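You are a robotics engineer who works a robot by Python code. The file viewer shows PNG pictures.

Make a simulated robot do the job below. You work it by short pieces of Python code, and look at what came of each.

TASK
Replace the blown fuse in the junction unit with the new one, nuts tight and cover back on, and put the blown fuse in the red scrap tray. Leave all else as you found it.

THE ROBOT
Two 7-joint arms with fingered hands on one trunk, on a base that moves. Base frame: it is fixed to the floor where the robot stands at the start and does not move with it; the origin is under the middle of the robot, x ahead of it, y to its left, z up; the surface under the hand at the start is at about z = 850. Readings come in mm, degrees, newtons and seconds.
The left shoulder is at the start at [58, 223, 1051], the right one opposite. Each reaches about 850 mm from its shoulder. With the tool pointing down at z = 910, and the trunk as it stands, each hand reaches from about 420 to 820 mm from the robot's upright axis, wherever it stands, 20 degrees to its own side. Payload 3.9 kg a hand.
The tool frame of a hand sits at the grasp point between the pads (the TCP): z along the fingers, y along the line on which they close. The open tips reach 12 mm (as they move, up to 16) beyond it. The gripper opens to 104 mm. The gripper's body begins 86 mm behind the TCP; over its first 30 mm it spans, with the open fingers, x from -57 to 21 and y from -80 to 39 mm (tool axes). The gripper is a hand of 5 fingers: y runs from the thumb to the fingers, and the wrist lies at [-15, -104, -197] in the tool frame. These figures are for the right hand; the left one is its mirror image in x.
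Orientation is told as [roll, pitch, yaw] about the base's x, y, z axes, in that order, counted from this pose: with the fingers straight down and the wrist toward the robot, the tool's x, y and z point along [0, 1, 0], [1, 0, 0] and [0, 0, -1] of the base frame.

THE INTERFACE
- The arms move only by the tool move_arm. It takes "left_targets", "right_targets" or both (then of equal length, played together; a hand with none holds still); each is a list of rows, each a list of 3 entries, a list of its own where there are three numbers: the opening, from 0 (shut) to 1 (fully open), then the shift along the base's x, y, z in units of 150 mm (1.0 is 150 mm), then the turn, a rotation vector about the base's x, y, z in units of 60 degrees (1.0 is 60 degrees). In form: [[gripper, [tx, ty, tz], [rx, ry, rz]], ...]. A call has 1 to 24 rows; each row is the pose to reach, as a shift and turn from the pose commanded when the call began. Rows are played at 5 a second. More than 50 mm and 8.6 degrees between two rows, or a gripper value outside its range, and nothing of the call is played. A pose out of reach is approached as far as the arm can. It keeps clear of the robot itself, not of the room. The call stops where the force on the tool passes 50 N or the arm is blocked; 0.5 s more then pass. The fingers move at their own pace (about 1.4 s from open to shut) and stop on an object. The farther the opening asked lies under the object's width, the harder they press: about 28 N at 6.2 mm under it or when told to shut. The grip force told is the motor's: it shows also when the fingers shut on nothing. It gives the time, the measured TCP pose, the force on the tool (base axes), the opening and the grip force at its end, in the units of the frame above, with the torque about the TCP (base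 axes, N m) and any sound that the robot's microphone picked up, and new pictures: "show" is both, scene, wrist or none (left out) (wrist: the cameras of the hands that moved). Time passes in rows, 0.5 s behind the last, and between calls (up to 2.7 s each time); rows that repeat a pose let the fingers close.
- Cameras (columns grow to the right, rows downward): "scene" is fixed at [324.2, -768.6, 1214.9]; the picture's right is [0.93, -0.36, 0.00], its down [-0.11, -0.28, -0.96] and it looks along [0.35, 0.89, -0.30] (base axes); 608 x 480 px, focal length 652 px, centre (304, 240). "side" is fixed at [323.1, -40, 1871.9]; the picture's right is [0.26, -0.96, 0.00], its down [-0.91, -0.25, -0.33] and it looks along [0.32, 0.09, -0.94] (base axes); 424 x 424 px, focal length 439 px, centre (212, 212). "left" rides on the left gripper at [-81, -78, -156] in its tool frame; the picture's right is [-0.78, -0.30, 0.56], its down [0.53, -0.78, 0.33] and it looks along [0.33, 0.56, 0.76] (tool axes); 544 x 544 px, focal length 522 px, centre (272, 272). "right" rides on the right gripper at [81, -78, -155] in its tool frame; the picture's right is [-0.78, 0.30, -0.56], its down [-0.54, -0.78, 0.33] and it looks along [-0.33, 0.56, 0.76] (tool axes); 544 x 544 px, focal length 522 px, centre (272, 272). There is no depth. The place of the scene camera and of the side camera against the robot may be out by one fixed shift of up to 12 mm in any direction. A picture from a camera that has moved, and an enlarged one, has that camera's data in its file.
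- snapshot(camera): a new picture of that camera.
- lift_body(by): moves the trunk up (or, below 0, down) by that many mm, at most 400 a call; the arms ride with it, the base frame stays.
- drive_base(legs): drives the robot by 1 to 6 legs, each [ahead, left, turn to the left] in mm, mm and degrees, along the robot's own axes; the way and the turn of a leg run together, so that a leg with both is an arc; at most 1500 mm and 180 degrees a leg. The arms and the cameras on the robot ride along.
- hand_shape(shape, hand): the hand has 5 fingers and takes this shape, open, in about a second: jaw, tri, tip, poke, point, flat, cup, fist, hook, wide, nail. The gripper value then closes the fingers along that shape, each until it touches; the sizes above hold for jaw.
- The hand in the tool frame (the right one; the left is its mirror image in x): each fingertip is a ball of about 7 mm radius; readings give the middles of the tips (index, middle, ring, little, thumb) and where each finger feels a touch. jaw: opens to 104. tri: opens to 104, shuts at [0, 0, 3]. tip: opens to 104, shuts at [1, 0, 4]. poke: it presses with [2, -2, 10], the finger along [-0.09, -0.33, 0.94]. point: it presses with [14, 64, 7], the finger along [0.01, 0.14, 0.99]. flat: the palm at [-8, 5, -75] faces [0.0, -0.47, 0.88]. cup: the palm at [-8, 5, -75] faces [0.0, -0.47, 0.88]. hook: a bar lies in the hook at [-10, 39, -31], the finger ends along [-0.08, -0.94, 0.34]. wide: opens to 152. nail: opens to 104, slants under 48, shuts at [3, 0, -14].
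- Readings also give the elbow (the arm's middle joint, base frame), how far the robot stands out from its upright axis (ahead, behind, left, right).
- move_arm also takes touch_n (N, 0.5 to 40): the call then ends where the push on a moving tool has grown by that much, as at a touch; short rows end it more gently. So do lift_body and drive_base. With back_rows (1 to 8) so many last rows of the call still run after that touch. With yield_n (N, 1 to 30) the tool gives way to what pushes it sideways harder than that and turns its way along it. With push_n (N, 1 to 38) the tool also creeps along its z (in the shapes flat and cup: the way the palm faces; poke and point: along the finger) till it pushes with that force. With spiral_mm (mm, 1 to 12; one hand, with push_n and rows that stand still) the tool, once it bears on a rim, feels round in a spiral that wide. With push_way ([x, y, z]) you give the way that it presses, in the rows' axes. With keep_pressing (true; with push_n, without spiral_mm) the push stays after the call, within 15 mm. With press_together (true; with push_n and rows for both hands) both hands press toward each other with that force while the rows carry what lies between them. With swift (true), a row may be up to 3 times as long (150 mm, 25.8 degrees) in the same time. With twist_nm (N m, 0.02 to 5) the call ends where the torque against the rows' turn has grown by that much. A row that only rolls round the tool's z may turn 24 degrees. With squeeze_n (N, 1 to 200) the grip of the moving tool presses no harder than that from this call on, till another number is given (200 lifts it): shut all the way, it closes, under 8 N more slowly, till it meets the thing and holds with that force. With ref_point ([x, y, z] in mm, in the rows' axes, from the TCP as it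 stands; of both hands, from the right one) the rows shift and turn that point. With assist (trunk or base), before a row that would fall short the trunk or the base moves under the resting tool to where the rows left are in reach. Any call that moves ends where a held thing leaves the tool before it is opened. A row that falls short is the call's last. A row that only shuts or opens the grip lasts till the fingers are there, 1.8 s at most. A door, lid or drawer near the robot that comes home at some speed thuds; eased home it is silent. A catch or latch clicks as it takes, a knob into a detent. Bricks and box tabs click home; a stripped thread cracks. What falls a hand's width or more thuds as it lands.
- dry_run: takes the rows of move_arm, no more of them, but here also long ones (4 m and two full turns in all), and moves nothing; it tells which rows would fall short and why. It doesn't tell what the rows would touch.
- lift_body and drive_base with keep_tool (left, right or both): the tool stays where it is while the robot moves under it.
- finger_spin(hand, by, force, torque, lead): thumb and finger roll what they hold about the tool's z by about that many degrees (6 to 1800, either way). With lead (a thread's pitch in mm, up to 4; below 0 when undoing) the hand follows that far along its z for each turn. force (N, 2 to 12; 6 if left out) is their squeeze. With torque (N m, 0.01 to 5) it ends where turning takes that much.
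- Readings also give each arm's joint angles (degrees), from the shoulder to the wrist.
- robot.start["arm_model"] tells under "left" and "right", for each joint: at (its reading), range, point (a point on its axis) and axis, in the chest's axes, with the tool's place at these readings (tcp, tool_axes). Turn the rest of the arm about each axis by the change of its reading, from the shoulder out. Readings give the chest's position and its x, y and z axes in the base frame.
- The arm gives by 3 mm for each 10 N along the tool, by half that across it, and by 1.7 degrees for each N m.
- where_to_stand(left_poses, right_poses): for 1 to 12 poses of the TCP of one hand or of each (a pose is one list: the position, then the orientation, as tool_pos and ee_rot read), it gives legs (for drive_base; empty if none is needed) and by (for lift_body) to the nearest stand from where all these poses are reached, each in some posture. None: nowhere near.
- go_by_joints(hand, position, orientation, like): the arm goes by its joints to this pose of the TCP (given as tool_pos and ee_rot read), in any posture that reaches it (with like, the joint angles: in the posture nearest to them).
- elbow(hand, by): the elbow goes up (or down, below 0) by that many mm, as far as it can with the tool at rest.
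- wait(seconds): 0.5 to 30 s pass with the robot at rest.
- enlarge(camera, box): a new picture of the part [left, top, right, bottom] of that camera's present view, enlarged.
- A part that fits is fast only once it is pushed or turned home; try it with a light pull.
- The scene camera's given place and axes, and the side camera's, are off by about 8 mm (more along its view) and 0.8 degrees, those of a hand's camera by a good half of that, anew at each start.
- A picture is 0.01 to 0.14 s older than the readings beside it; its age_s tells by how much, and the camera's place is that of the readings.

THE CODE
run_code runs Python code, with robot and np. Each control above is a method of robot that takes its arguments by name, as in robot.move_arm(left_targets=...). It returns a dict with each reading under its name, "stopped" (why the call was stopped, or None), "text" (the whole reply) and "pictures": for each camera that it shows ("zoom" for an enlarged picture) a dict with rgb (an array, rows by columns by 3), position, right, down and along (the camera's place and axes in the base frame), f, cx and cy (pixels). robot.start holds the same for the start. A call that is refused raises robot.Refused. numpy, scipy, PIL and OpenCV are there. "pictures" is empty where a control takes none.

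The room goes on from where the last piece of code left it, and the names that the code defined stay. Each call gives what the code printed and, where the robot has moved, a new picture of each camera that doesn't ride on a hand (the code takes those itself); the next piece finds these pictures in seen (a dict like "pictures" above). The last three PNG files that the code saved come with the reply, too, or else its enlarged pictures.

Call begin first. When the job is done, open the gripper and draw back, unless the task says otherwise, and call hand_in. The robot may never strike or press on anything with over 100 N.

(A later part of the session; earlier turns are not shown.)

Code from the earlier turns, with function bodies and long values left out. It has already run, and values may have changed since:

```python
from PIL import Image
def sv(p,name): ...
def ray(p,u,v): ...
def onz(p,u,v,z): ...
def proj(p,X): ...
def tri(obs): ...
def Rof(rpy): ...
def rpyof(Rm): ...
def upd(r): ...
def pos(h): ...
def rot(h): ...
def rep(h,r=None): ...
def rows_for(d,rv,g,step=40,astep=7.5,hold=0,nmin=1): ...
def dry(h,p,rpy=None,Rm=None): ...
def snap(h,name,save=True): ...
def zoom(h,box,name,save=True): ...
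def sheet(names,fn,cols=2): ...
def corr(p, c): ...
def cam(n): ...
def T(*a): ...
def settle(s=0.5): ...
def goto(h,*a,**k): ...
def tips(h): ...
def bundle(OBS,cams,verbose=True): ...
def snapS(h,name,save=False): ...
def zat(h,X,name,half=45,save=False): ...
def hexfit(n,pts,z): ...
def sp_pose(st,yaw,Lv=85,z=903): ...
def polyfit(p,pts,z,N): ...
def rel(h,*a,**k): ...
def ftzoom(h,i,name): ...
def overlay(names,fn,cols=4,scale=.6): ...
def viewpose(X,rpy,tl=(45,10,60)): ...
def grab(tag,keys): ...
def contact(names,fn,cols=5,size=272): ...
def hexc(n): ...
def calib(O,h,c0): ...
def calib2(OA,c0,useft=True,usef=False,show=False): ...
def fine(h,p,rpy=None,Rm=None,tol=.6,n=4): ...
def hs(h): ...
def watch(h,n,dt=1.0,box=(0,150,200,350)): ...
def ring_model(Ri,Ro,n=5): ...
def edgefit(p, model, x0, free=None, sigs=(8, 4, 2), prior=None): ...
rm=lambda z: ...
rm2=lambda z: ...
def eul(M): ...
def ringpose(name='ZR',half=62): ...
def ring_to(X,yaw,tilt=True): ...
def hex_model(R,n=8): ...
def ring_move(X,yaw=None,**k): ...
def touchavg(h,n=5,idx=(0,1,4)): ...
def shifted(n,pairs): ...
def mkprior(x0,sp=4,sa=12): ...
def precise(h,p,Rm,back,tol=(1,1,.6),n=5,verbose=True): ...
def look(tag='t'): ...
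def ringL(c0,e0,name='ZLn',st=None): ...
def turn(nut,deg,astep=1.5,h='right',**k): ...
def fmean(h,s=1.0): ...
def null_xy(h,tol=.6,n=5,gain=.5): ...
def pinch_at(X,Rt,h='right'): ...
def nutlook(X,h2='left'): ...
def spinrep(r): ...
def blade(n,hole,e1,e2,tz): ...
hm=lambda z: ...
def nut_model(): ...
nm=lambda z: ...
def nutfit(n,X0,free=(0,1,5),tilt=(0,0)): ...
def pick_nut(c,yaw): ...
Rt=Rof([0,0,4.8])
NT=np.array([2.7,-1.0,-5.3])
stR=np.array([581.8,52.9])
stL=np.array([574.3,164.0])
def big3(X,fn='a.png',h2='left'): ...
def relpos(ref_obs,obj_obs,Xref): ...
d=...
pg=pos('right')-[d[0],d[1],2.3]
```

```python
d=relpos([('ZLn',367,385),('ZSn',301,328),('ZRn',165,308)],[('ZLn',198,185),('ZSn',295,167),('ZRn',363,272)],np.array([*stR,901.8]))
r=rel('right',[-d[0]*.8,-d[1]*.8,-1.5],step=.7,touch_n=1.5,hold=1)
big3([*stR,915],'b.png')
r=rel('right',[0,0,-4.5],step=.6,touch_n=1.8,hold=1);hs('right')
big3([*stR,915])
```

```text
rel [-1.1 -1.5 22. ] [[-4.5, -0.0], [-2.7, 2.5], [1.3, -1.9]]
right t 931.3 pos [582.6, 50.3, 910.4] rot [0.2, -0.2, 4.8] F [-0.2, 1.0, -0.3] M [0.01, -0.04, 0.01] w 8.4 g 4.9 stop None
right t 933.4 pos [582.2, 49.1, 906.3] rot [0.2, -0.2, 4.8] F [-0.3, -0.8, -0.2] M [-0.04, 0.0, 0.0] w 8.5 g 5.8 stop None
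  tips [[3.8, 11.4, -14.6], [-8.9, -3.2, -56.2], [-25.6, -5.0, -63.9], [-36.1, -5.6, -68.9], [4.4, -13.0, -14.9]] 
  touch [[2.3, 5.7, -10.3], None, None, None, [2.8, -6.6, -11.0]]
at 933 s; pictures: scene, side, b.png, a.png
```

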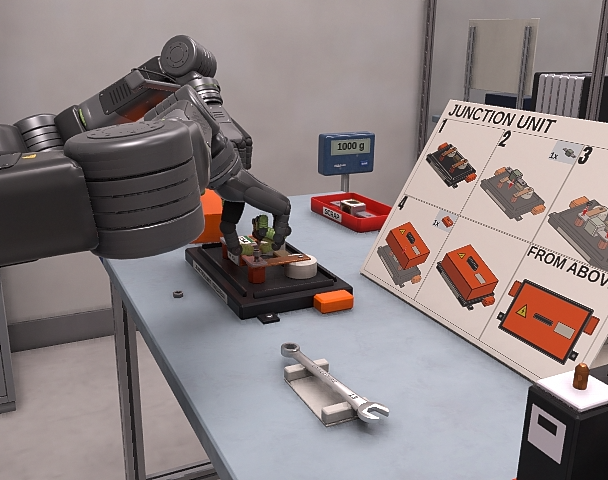

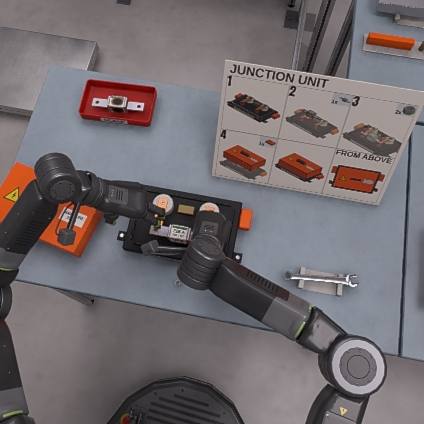

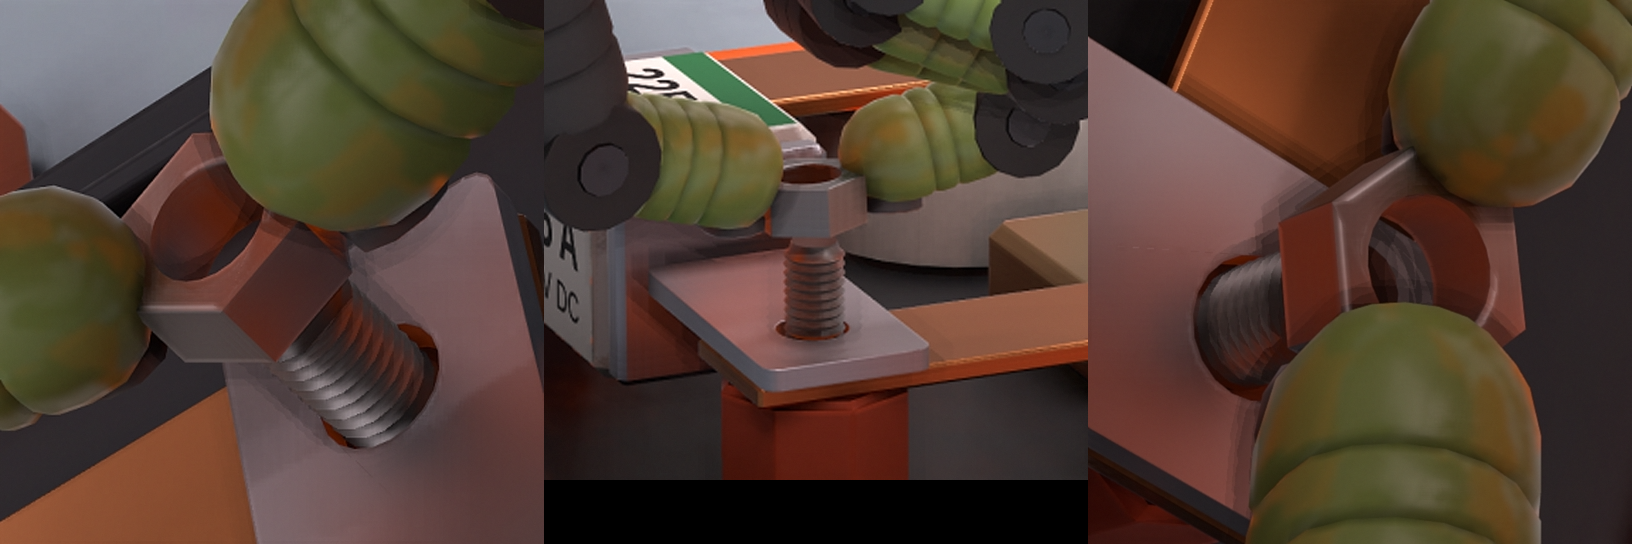

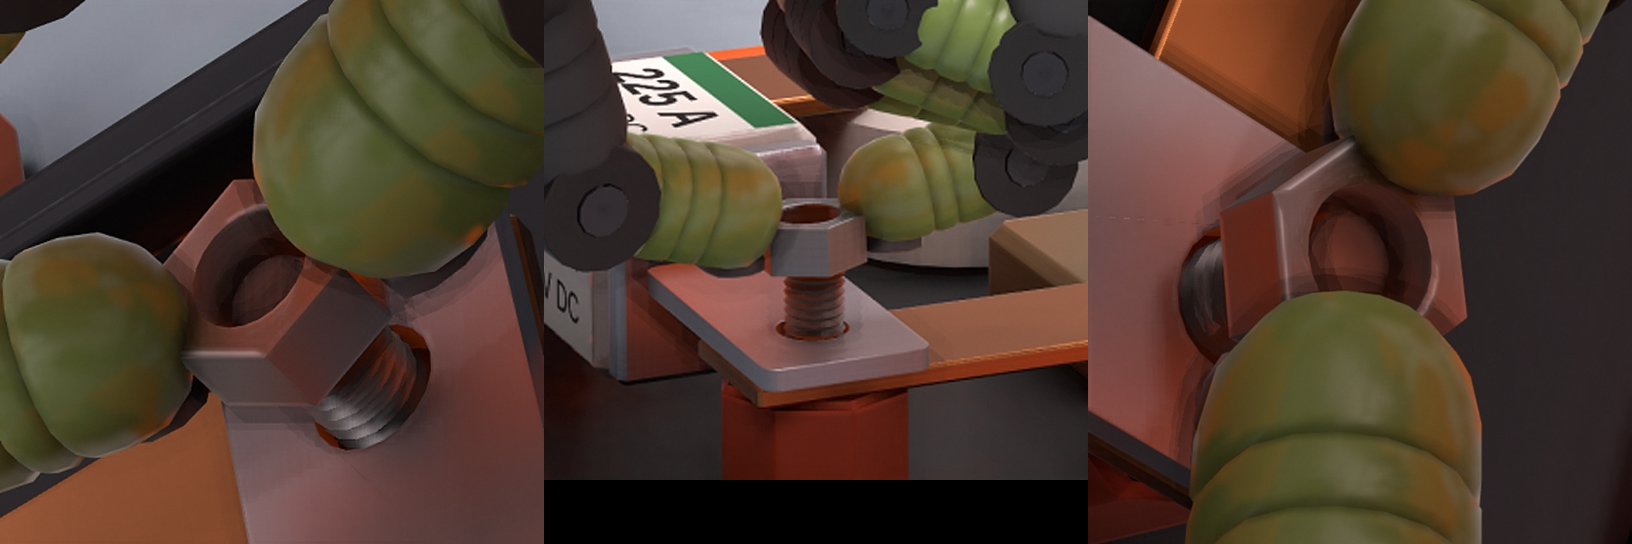

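```python
r=rel('right',[0,0,-6],step=.6,touch_n=2,hold=1);hs('right')
big3([*stR,912],'b.png')
rel('right',g=20/104,hold=1,quiet=True)
Rt=Rof([0,0,4.3])
pt=pinch_at([*stR,910.3],Rt)
goto('right',pt,Rm=Rt,step=2,touch_n=2.5,hold=1)
precise('right',pt,Rt,[0,0,4],tol=(.8,.8,.5),n=4)
big3([*stR,912])
```

```text
right t 935.6 pos [582.0, 50.0, 902.3] rot [0.3, -0.2, 4.8] F [2.3, -1.5, 1.3] M [0.0, 0.02, -0.01] w 9.2 g 5.3 stop stopped in row 9 (right hand): the force on the tool changed by as much as was asked; the commanded pose now lies on the row's line, as far along as the tool got
  tips [[3.8, 11.4, -14.6], [-8.9, -3.2, -56.2], [-25.6, -5.0, -63.9], [-36.1, -5.6, -68.9], [2.1, -13.0, -15.0]] 
  touch [[0.7, 5.7, -9.1], None, None, None, [-0.3, -6.7, -9.6]]
right t 938.9 pos [582.5, 51.0, 896.5] rot [0.3, -0.3, 4.4] F [-0.6, 0.3, 1.2] M [0.03, -0.01, 0.03] w 20.5 g 0.1 stop None
  err(tool) [-1.6 -0.1  0.5] rv [-0.3  0.3 -0.1]
  err(tool) [ 0.7  0.2 -1.5] rv [ 0.3 -0.2 -0.1]
  err(tool) [ 1.1 -0.4  0.3] rv [-0.   0.1  0.6]
  err(tool) [-1.3  1.5  1.4] rv [0. 0. 0.]
at 945 s; pictures: scene, side, b.png, a.png
```

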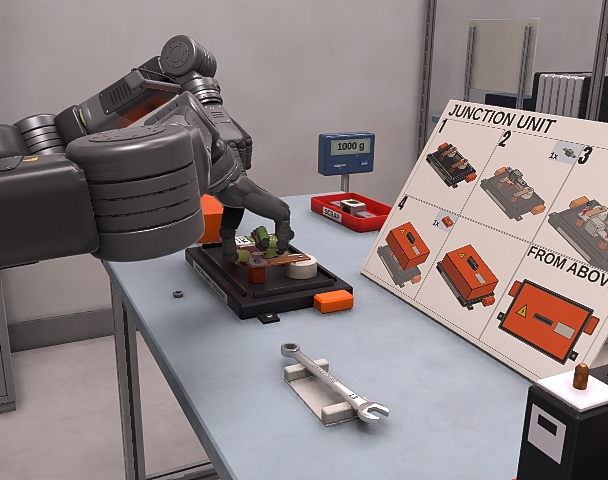

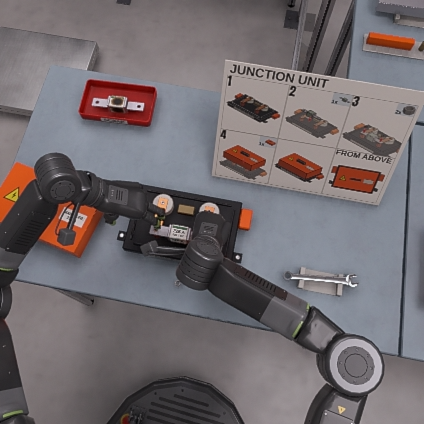

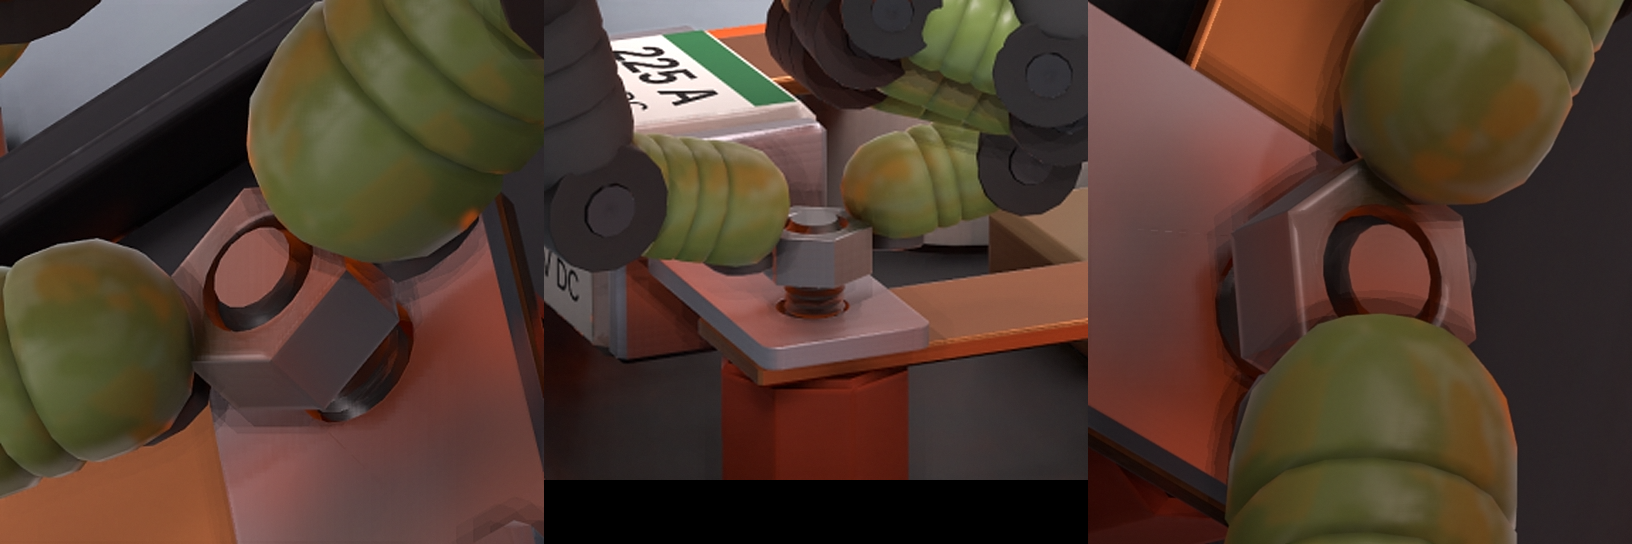

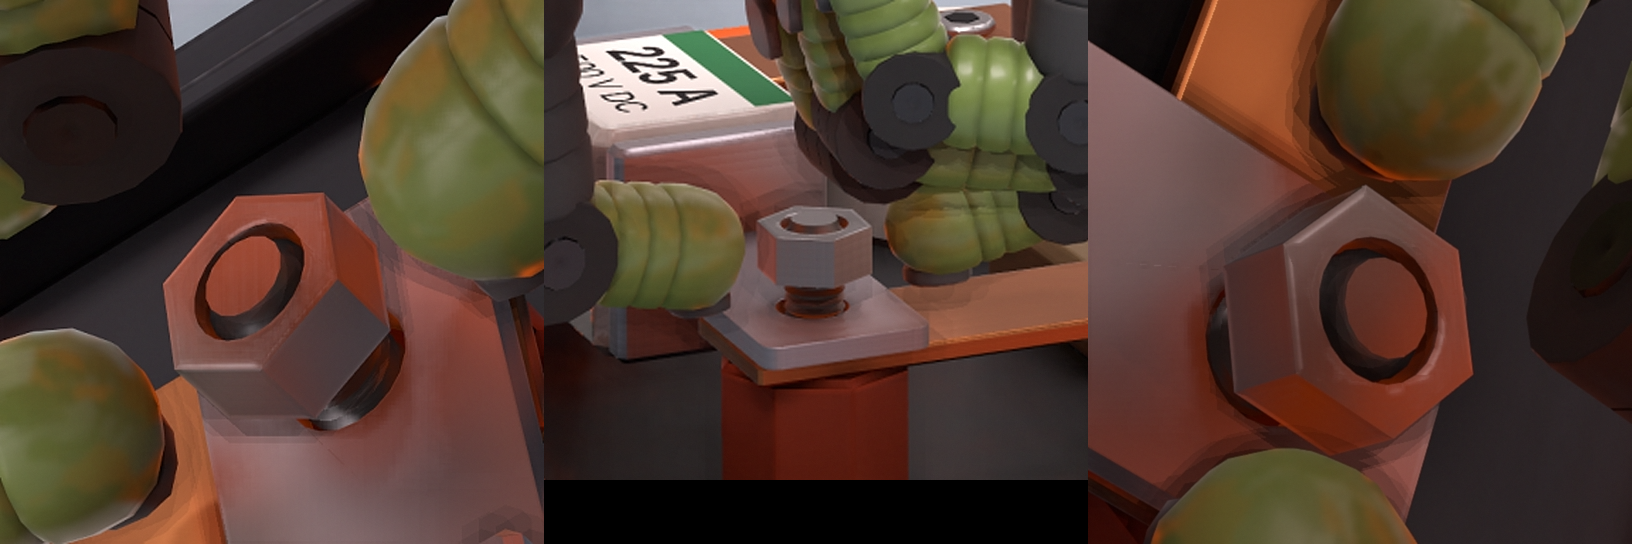

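```python
ims=[]
for i in range(2):
    r=upd(robot.finger_spin(hand='right',by=360,force=5));spinrep(r);rep('right')
    ims.append(nutlook([*stR,908]))
    if r['stopped']:break
Image.fromarray(np.hstack(ims)).save('a.png')
```

```text
['t: 967.6', 'fingers rolled: 360.0', 'strokes: 10'] None
right t 967.6 pos [581.2, 50.9, 897.6] rot [0.0, 0.0, 4.3] F [0.5, 0.1, -0.2] M [0.01, 0.01, 0.0] w 16.1 g 0.2 stop None
['t: 992.1', 'fingers rolled: 362.0', 'strokes: 11'] None
right t 992.1 pos [581.2, 51.0, 897.5] rot [0.0, 0.0, 4.3] F [0.9, -0.1, 0.6] M [0.03, -0.02, 0.02] w 17.9 g 0.0 stop None
at 992 s; pictures: scene, side, a.png
```

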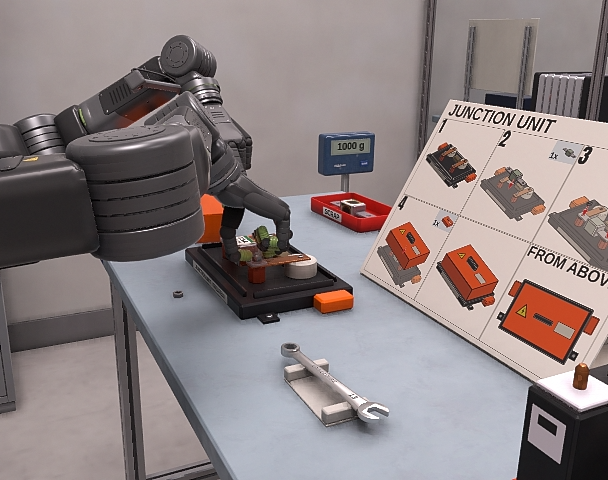

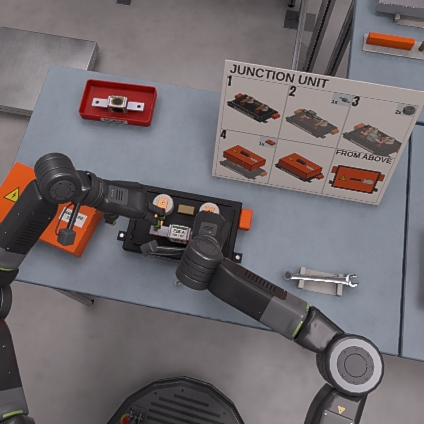

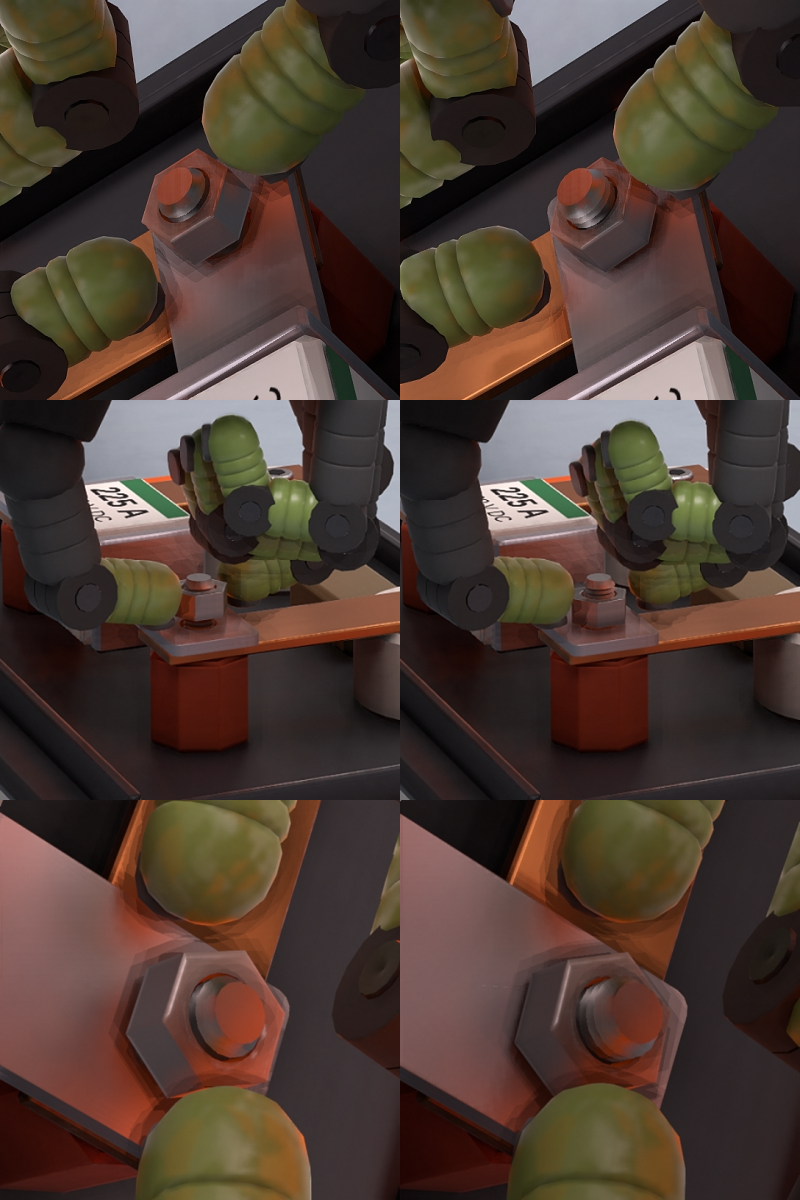

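```python
pt=pinch_at([*stR,909.6],Rt)
precise('right',pt,Rt,[0,0,4],tol=(.8,.9,.5),n=5)
ims=[]
for i in range(3):
    r=upd(robot.finger_spin(hand='right',by=300,force=6));spinrep(r);rep('right')
    ims.append(nutlook([*stR,908]))
    if r['stopped'] or r['fingers rolled']<280:break
Image.fromarray(np.hstack(ims)).save('a.png')
```

```text
err(tool) [-1.5  1.1  2.3] rv [0. 0. 0.]
  err(tool) [ 0.2 -0.5  0.1] rv [0. 0. 0.]
['t: 1015.6', 'fingers rolled: 297.0', 'strokes: 9'] None
right t 1015.6 pos [583.6, 49.2, 895.5] rot [0.0, 0.0, 4.3] F [0.1, 0.5, 0.9] M [0.01, 0.02, -0.01] w 16.5 g 0.1 stop None
['t: 1040.3', 'fingers rolled: 299.0', 'strokes: 11'] None
right t 1040.3 pos [583.3, 48.9, 895.6] rot [0.0, 0.1, 4.3] F [0.3, -0.6, 0.1] M [0.02, -0.04, -0.01] w 15.9 g 0.0 stop None
['t: 1047.5', 'fingers rolled: 71.0', 'strokes: 2', 'stopped: it turns too hard, or the strokes slip, at about 0.08 N m'] it turns too hard, or the strokes slip, at about 0.08 N m
right t 1047.5 pos [583.2, 49.1, 895.7] rot [0.0, 0.2, 4.5] F [-0.3, 0.3, 1.0] M [0.01, 0.05, -0.01] w 17.8 g 0.0 stop it turns too hard, or the strokes slip, at about 0.08 N m
at 1048 s; pictures: scene, side, a.png
```

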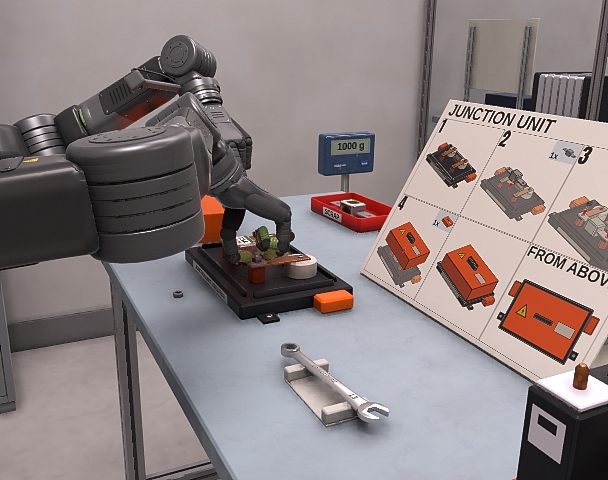

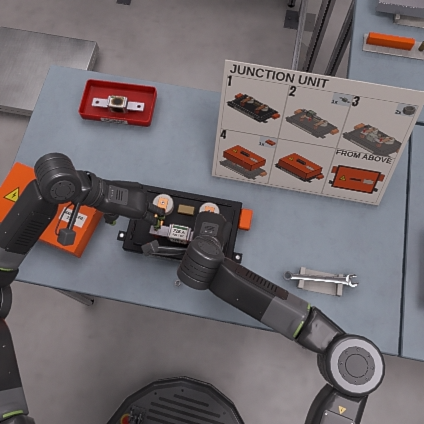

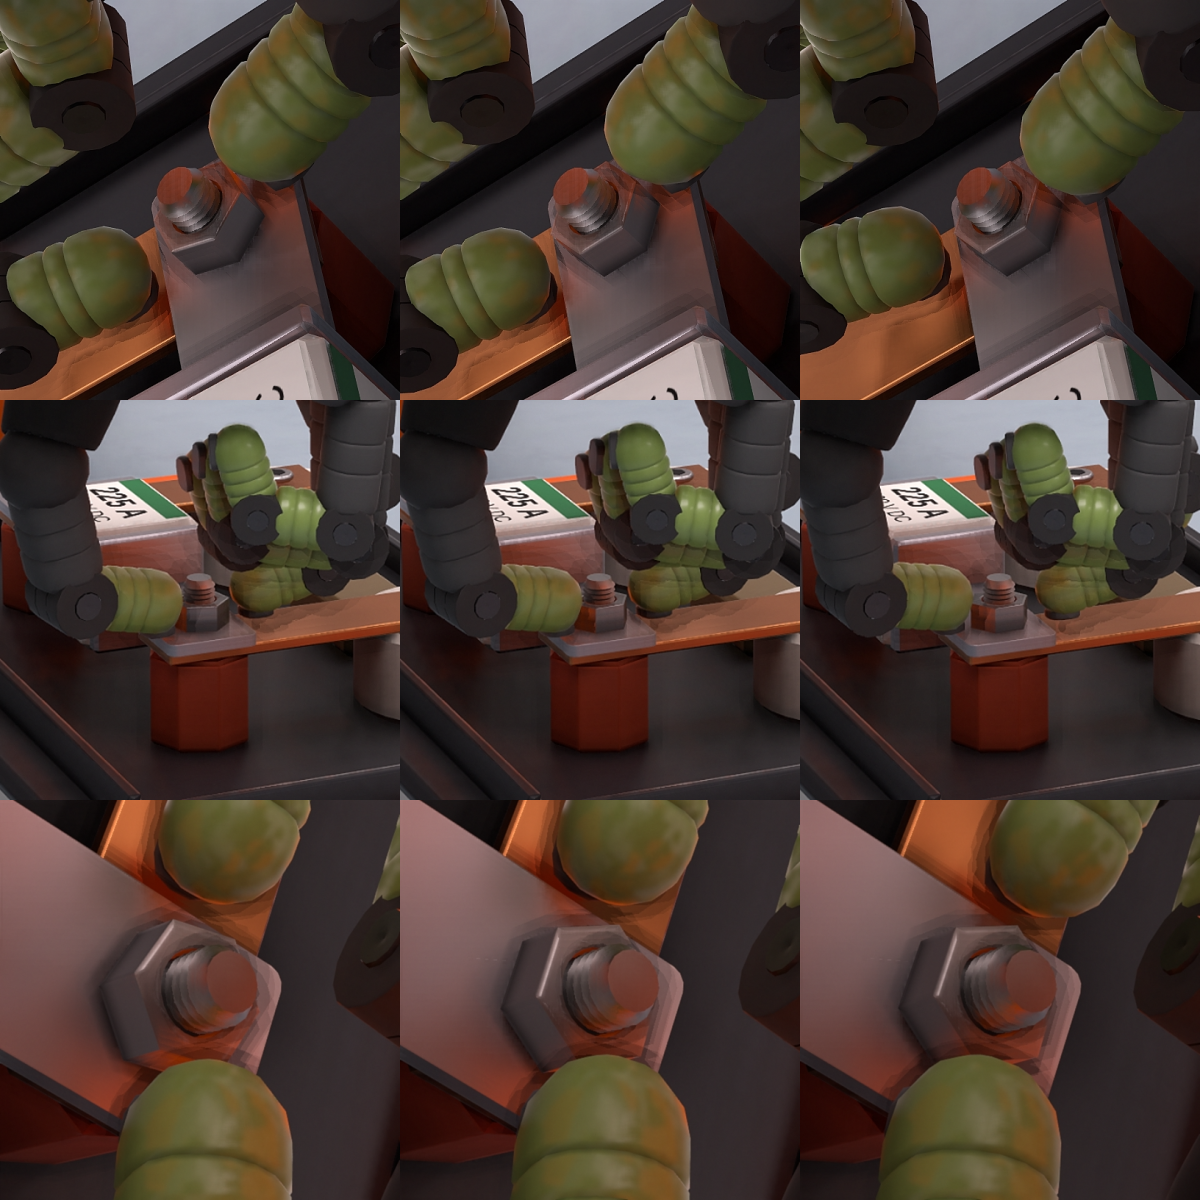

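```python
rel('right',g=22/104,hold=1,quiet=True,squeeze_n=200)
rel('right',[0,0,22],step=5,touch_n=3,hold=1);settle()
zat('right',[*stR,908],'NR0',45);zat('left',[*stR,908],'NR1',30)
xa,ia=nutfit('NR0',[*stR,908.3]);xb,ib=nutfit('NR1',[*stR,908.3])
goto('left',[545,330,975],[0,0,-75])
goto('right',pinch_at([475,85,950],Rt),Rm=Rt,g=21/104,step=30)
goto('right',pinch_at([475,85,880],Rt),Rm=Rt,step=15,hold=1);settle()
zat('right',[475,86,854],'NH2',50);x,im=nutfit('NH2',[475,86,856.5])
zat('left',[475,86,854],'NH3',30);x2,im2=nutfit('NH3',[475,86,856.5]);Image.fromarray(np.vstack([np.hstack([ia,ib]),np.hstack([im,im2])])).save('a.png')
```

```text
right t 1049.5 pos [584.0, 50.6, 918.3] rot [0.1, 0.2, 4.2] F [-0.7, -0.6, 0.1] M [0.0, 0.0, 0.01] w 22.3 g 0.1 stop None
NR0 nut [582.6, 52.1, 908.3, 0.0, 0.0] corner 6.8 score 3.6
NR1 nut [582.9, 53.6, 908.3, 0.0, 0.0] corner 5.5 score 3.8
left t 1052.4 pos [542.7, 327.7, 976.7] rot [0.1, -0.1, -74.7] F [-0.6, 0.7, 1.1] M [0.01, -0.01, 0.02] w 82.6 g 0.0 stop None
right t 1054.2 pos [474.4, 79.6, 933.9] rot [0.0, 0.1, 4.3] F [0.5, 0.4, 0.2] M [-0.02, 0.0, -0.03] w 21.4 g 0.0 stop None
right t 1056.4 pos [476.8, 81.4, 863.1] rot [-0.3, -0.1, 4.3] F [0.5, 0.0, -0.1] M [0.04, 0.02, -0.05] w 21.4 g 0.1 stop None
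NH2 nut [474.6, 84.7, 856.5, 0.0, 0.0] corner 35.6 score 3.4
NH3 nut [475.5, 88.1, 856.5, 0.0, 0.0] corner 36.0 score 3.9
at 1057 s; pictures: scene, side, a.png
```

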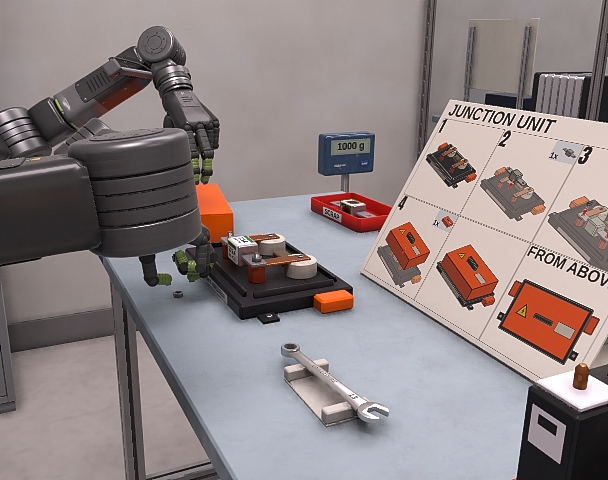

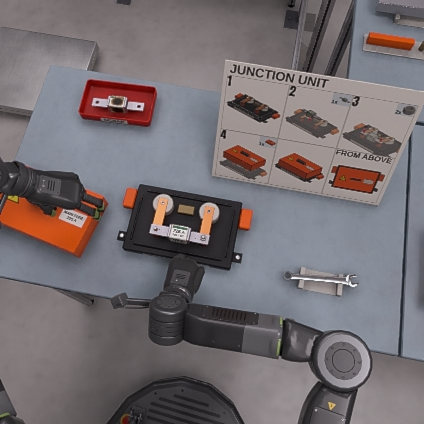

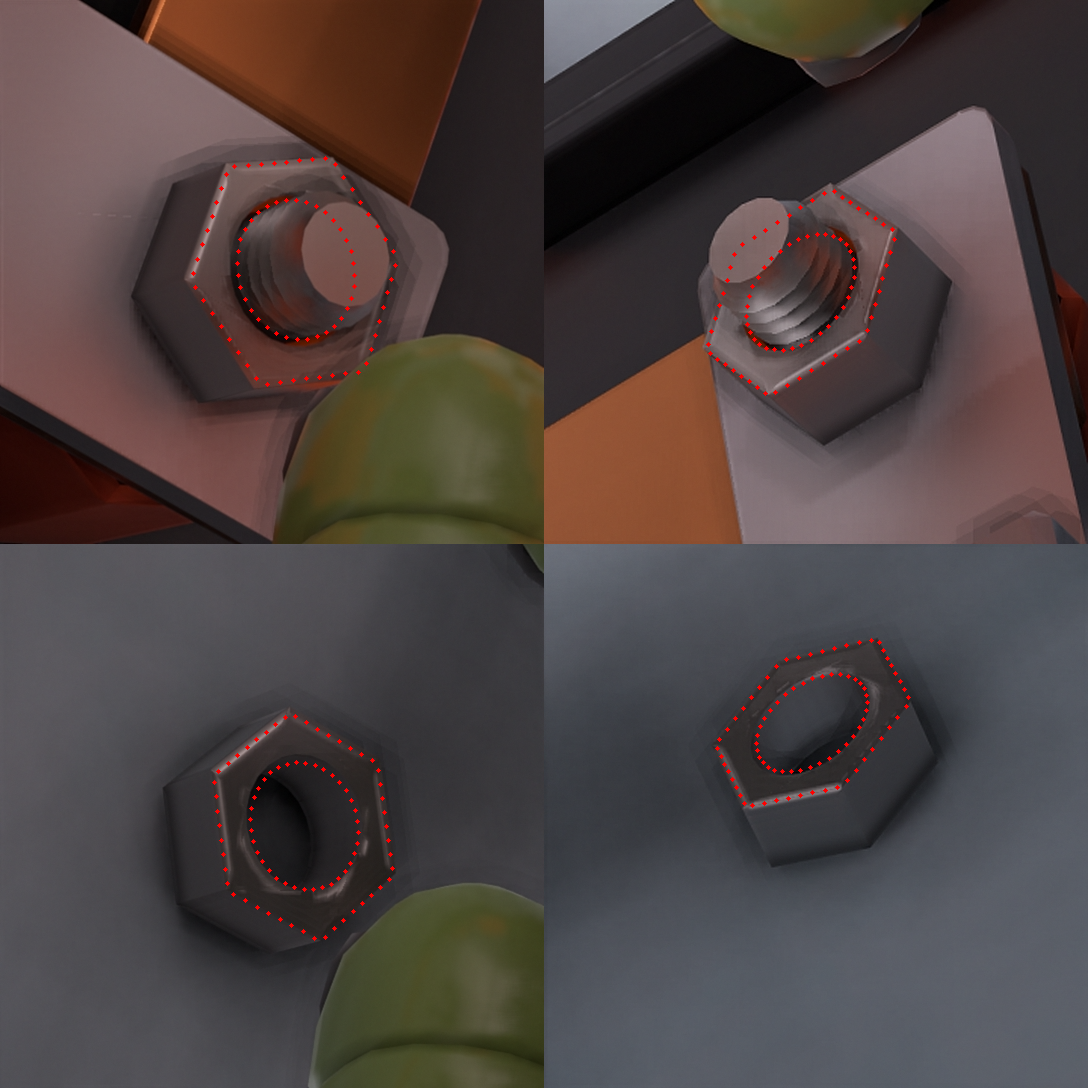

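```python
import inspect
pick_nut([474.8,85.2],5.5)
```

```text
right t 1058.6 pos [476.2, 81.8, 850.1] rot [0.3, 0.1, 5.2] F [-0.3, -0.6, -0.6] M [-0.02, -0.02, 0.0] w 21.4 g 0.1 stop None
  err(tool) [-0.  -0.5  2.4] rv [-0.3 -0.1  0.3]
  err(tool) [ 0.1 -0.2  0.1] rv [-0.3 -0.1  0.3]
right t 1063.5 pos [475.1, 83.4, 843.0] rot [0.3, 0.0, 5.8] F [-0.3, 0.1, 3.7] M [0.03, -0.06, 0.02] w 21.6 g 0.1 stop None
  tips [[2.7, 16.6, -14.2], [-8.1, -4.1, -47.9], [-25.2, -7.1, -54.6], [-36.2, -8.9, -61.7], [2.5, -19.1, -15.3]] 
  touch [[5.8, 14.3, -7.9], None, None, None, None]
right t 1065.3 pos [474.9, 83.0, 843.3] rot [0.2, 0.0, 5.8] F [0.7, 0.4, 3.2] M [0.01, -0.04, -0.02] w 8.8 g 5.3 stop None
  tips [[4.3, 9.8, -14.2], [-8.1, -2.8, -56.3], [-25.0, -7.7, -63.1], [-36.2, -7.0, -67.7], [3.2, -13.8, -14.9]] 
  touch [[4.5, 8.4, -10.5], None, None, None, [3.3, -8.1, -13.1]]
right t 1066.2 pos [475.5, 81.7, 857.8] rot [0.2, 0.1, 5.8] F [0.1, 0.2, 0.4] M [0.02, 0.0, 0.01] w 7.6 g 4.7 stop None
  tips [[2.1, 9.8, -12.9], [-7.9, -2.4, -57.3], [-25.7, -5.1, -64.3], [-35.9, -6.4, -69.1], [3.2, -13.8, -14.9]] 
  touch [[1.6, 5.5, -10.3], None, None, None, [2.8, -7.5, -11.3]]
at 1066 s; pictures: scene, side, a.png
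```

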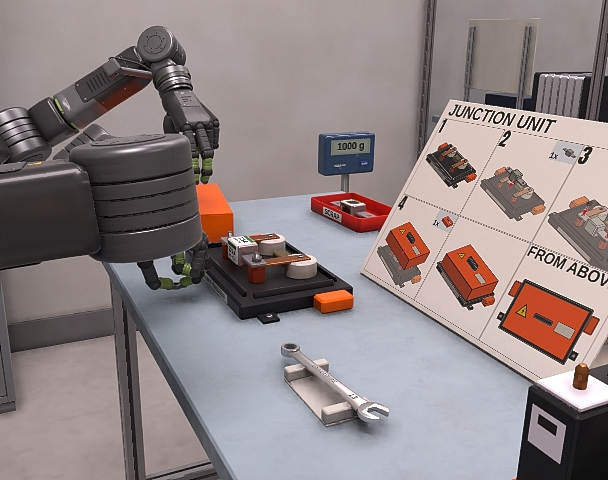

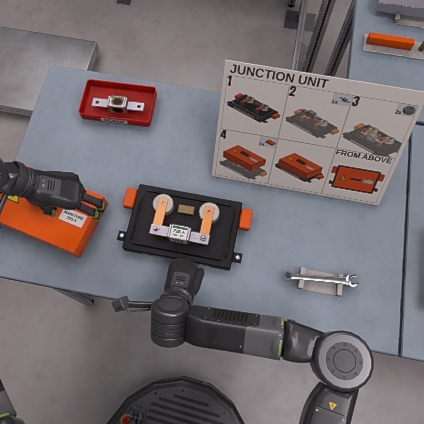

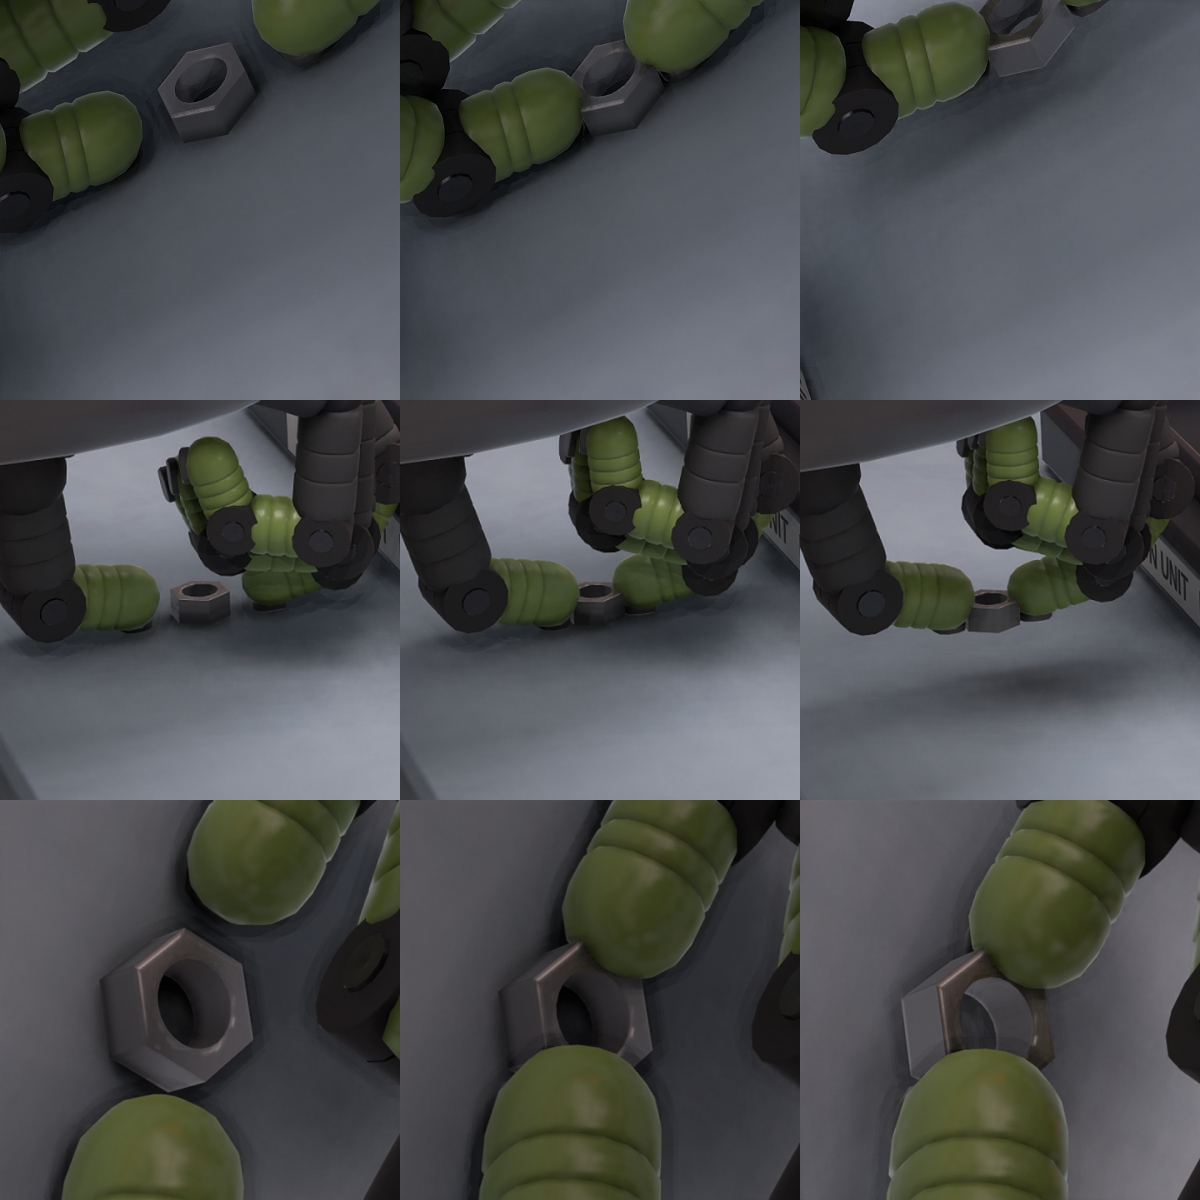

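```python
print(stL,NT)
Rt=Rof([0,0,4.8])
rel('right',[0,0,70],step=12,hold=1);hs('right')
goto('right',np.array([*stL,935])-Rt@NT,Rm=Rt,step=15,touch_n=4,hold=1);rep('right');hs('right')
big3([*stL,922])
```

```text
[574.3 164. ] [ 2.7 -1.  -5.3]
right t 1067.7 pos [475.3, 81.7, 928.5] rot [0.2, 0.1, 5.8] F [0.1, 0.8, -0.1] M [0.0, 0.0, 0.02] w 7.5 g 4.8 stop None
  tips [[2.1, 9.8, -12.9], [-7.9, -2.4, -57.3], [-25.7, -5.1, -64.3], [-35.9, -6.4, -69.1], [3.2, -13.8, -14.9]] 
  touch [[2.2, 5.3, -10.5], None, None, None, [1.8, -8.0, -10.6]]
right t 1073.9 pos [574.8, 160.4, 929.0] rot [-0.2, 0.0, 4.7] F [-0.3, -0.9, 0.2] M [-0.02, 0.04, 0.0] w 7.5 g 5.3 stop None
right t 1073.9 pos [574.8, 160.4, 929.0] rot [-0.2, 0.0, 4.7] F [-0.3, -0.9, 0.2] M [-0.02, 0.04, 0.0] w 7.5 g 5.3 stop None
  tips [[2.1, 9.8, -12.9], [-7.9, -2.4, -57.3], [-25.7, -5.1, -64.3], [-35.9, -6.4, -69.1], [3.2, -13.8, -14.9]] 
  touch [[1.6, 4.9, -10.0], None, None, None, [3.8, -7.4, -12.0]]
at 1074 s; pictures: scene, side, a.png
```

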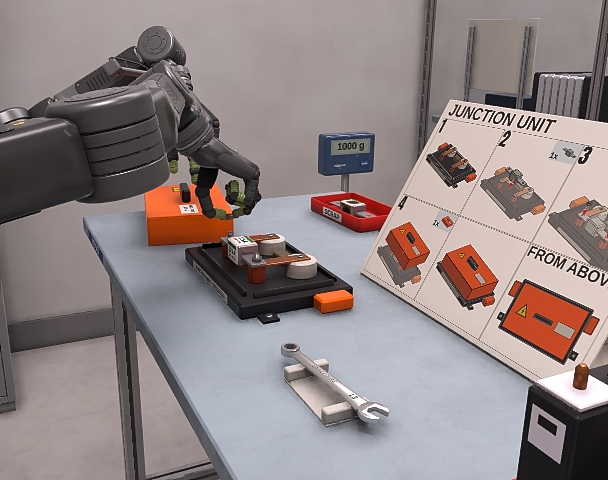

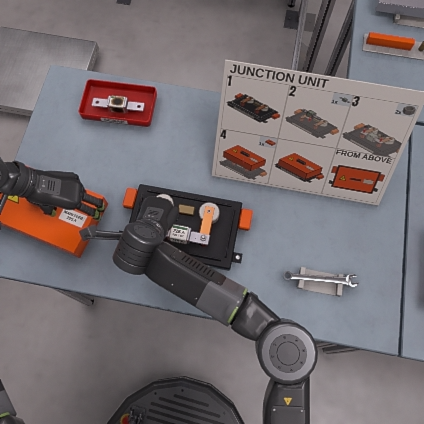

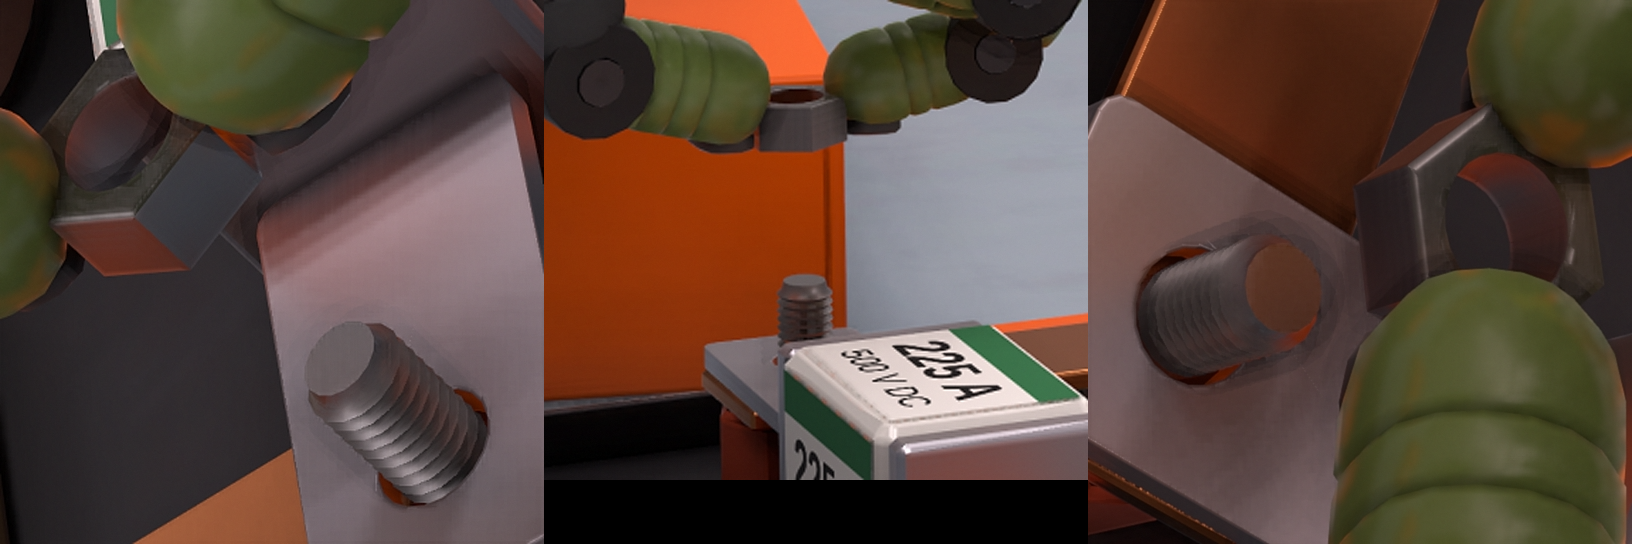

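```python
d=relpos([('ZLn',341,359),('ZSn',293,281),('ZRn',195,289)],[('ZLn',118,132),('ZSn',285,96),('ZRn',419,220)],np.array([*stL,914.]))
print(T(('ZLn',341,359),('ZSn',293,281),('ZRn',195,289)))
print(pos('right'))
```

```text
rel [-0.5 -0.1 27.1] [[-3.8, 4.9], [-1.8, 1.0], [3.6, 3.3]]
[573.2 166.5 915.5] [[-0.1, -8.7], [2.4, 0.7], [-8.3, -2.8]]
[573.2 166.5 915.5]
[574.8 160.4 929. ]
at 1074 s; pictures: none, as the robot has not moved
```

```python
rel('right',[0.3,0.1,-16.5],step=4,touch_n=2,hold=2);hs('right')
big3([*stL,915])
```

```text
right t 1075.5 pos [575.9, 160.6, 911.1] rot [-0.2, -0.1, 4.7] F [-0.1, 0.0, -0.2] M [0.04, -0.01, 0.02] w 7.5 g 4.7 stop None
  tips [[2.1, 9.8, -12.9], [-7.9, -2.4, -57.3], [-25.7, -5.1, -64.3], [-35.9, -6.4, -69.1], [3.2, -13.8, -14.9]] 
  touch [[1.7, 5.1, -9.7], None, None, None, [2.9, -8.5, -12.3]]
at 1075 s; pictures: scene, side, a.png
```

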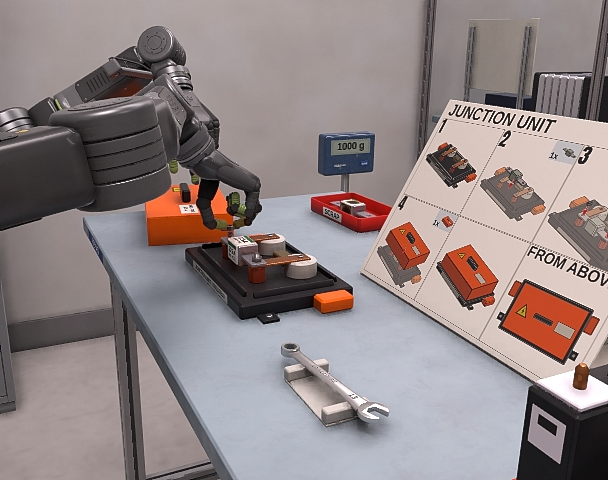

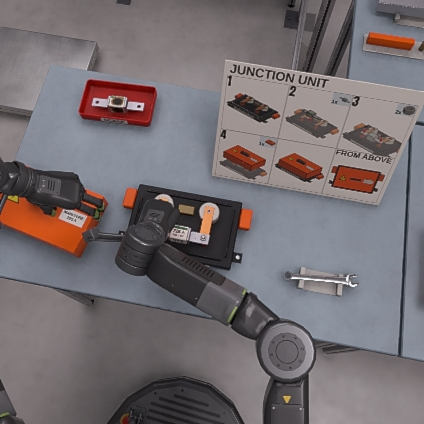

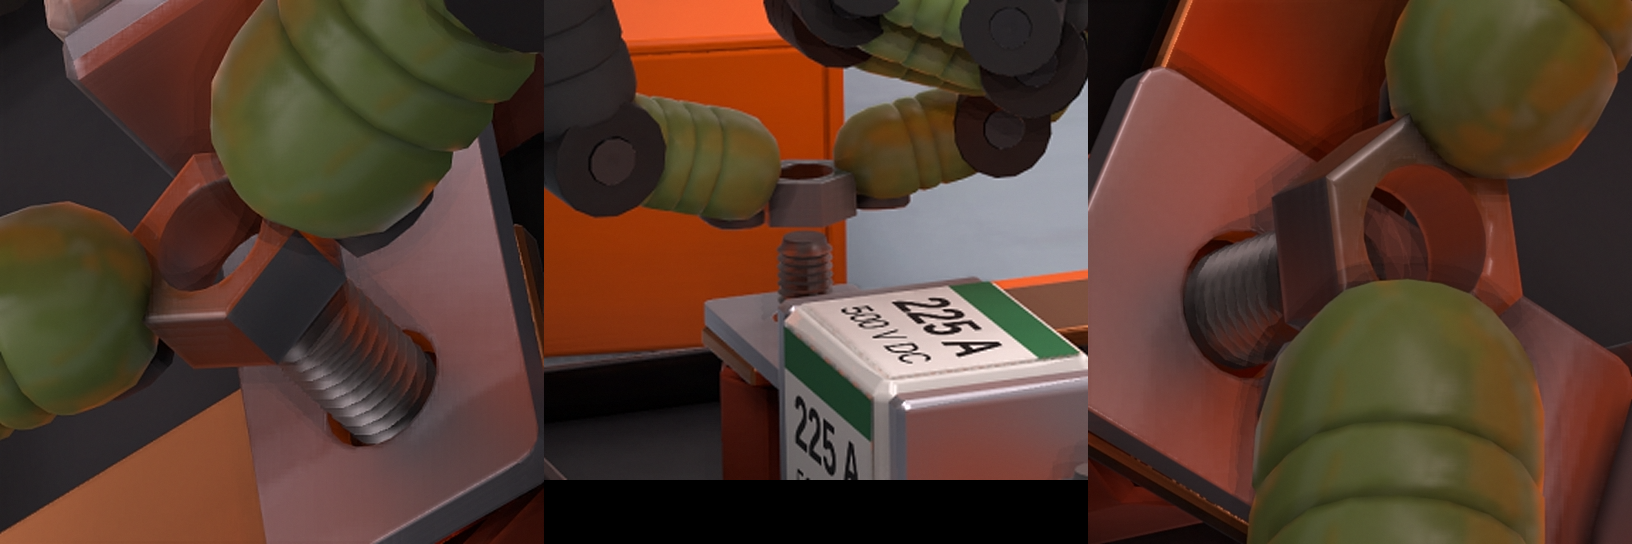

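```python
d=relpos([('ZLn',381,388),('ZSn',292,313),('ZRn',152,300)],[('ZLn',211,233),('ZSn',296,171),('ZRn',337,231)],np.array([*stL,901.8]))
```

```text
rel [ 0.8 -0.3 20.7] [[-5.7, 3.6], [-2.6, 1.9], [2.9, 2.3]]
at 1075 s; pictures: none, as the robot has not moved
```

```python
rel('right',[-0.7,0.3,0],step=1,hold=2)
r=rel('right',[0,0,-9],step=.6,touch_n=2,hold=1);hs('right');print(fmean('right'),pos('right'))
big3([*stL,912])
```

```text
right t 1076.2 pos [575.9, 161.5, 911.3] rot [-0.2, -0.1, 4.7] F [0.4, 0.1, -0.5] M [0.02, -0.01, -0.03] w 7.5 g 5.0 stop None
right t 1079.2 pos [574.6, 162.1, 908.1] rot [-0.2, -0.1, 4.7] F [-0.4, 0.4, 1.5] M [-0.02, 0.01, 0.02] w 7.7 g 4.8 stop stopped in row 12 (right hand): the force on the tool changed by as much as was asked; the commanded pose now lies on the row's line, as far along as the tool got
  tips [[2.6, 9.4, -13.4], [-7.9, -2.4, -57.3], [-25.7, -5.1, -64.3], [-35.9, -6.4, -69.1], [3.2, -13.8, -14.9]] 
  touch [[0.7, 3.3, -9.5], None, None, None, [3.3, -8.9, -12.4]]
[-0.8 -0.1  1.4] [574.6 162.1 908.1]
at 1080 s; pictures: scene, side, a.png
```

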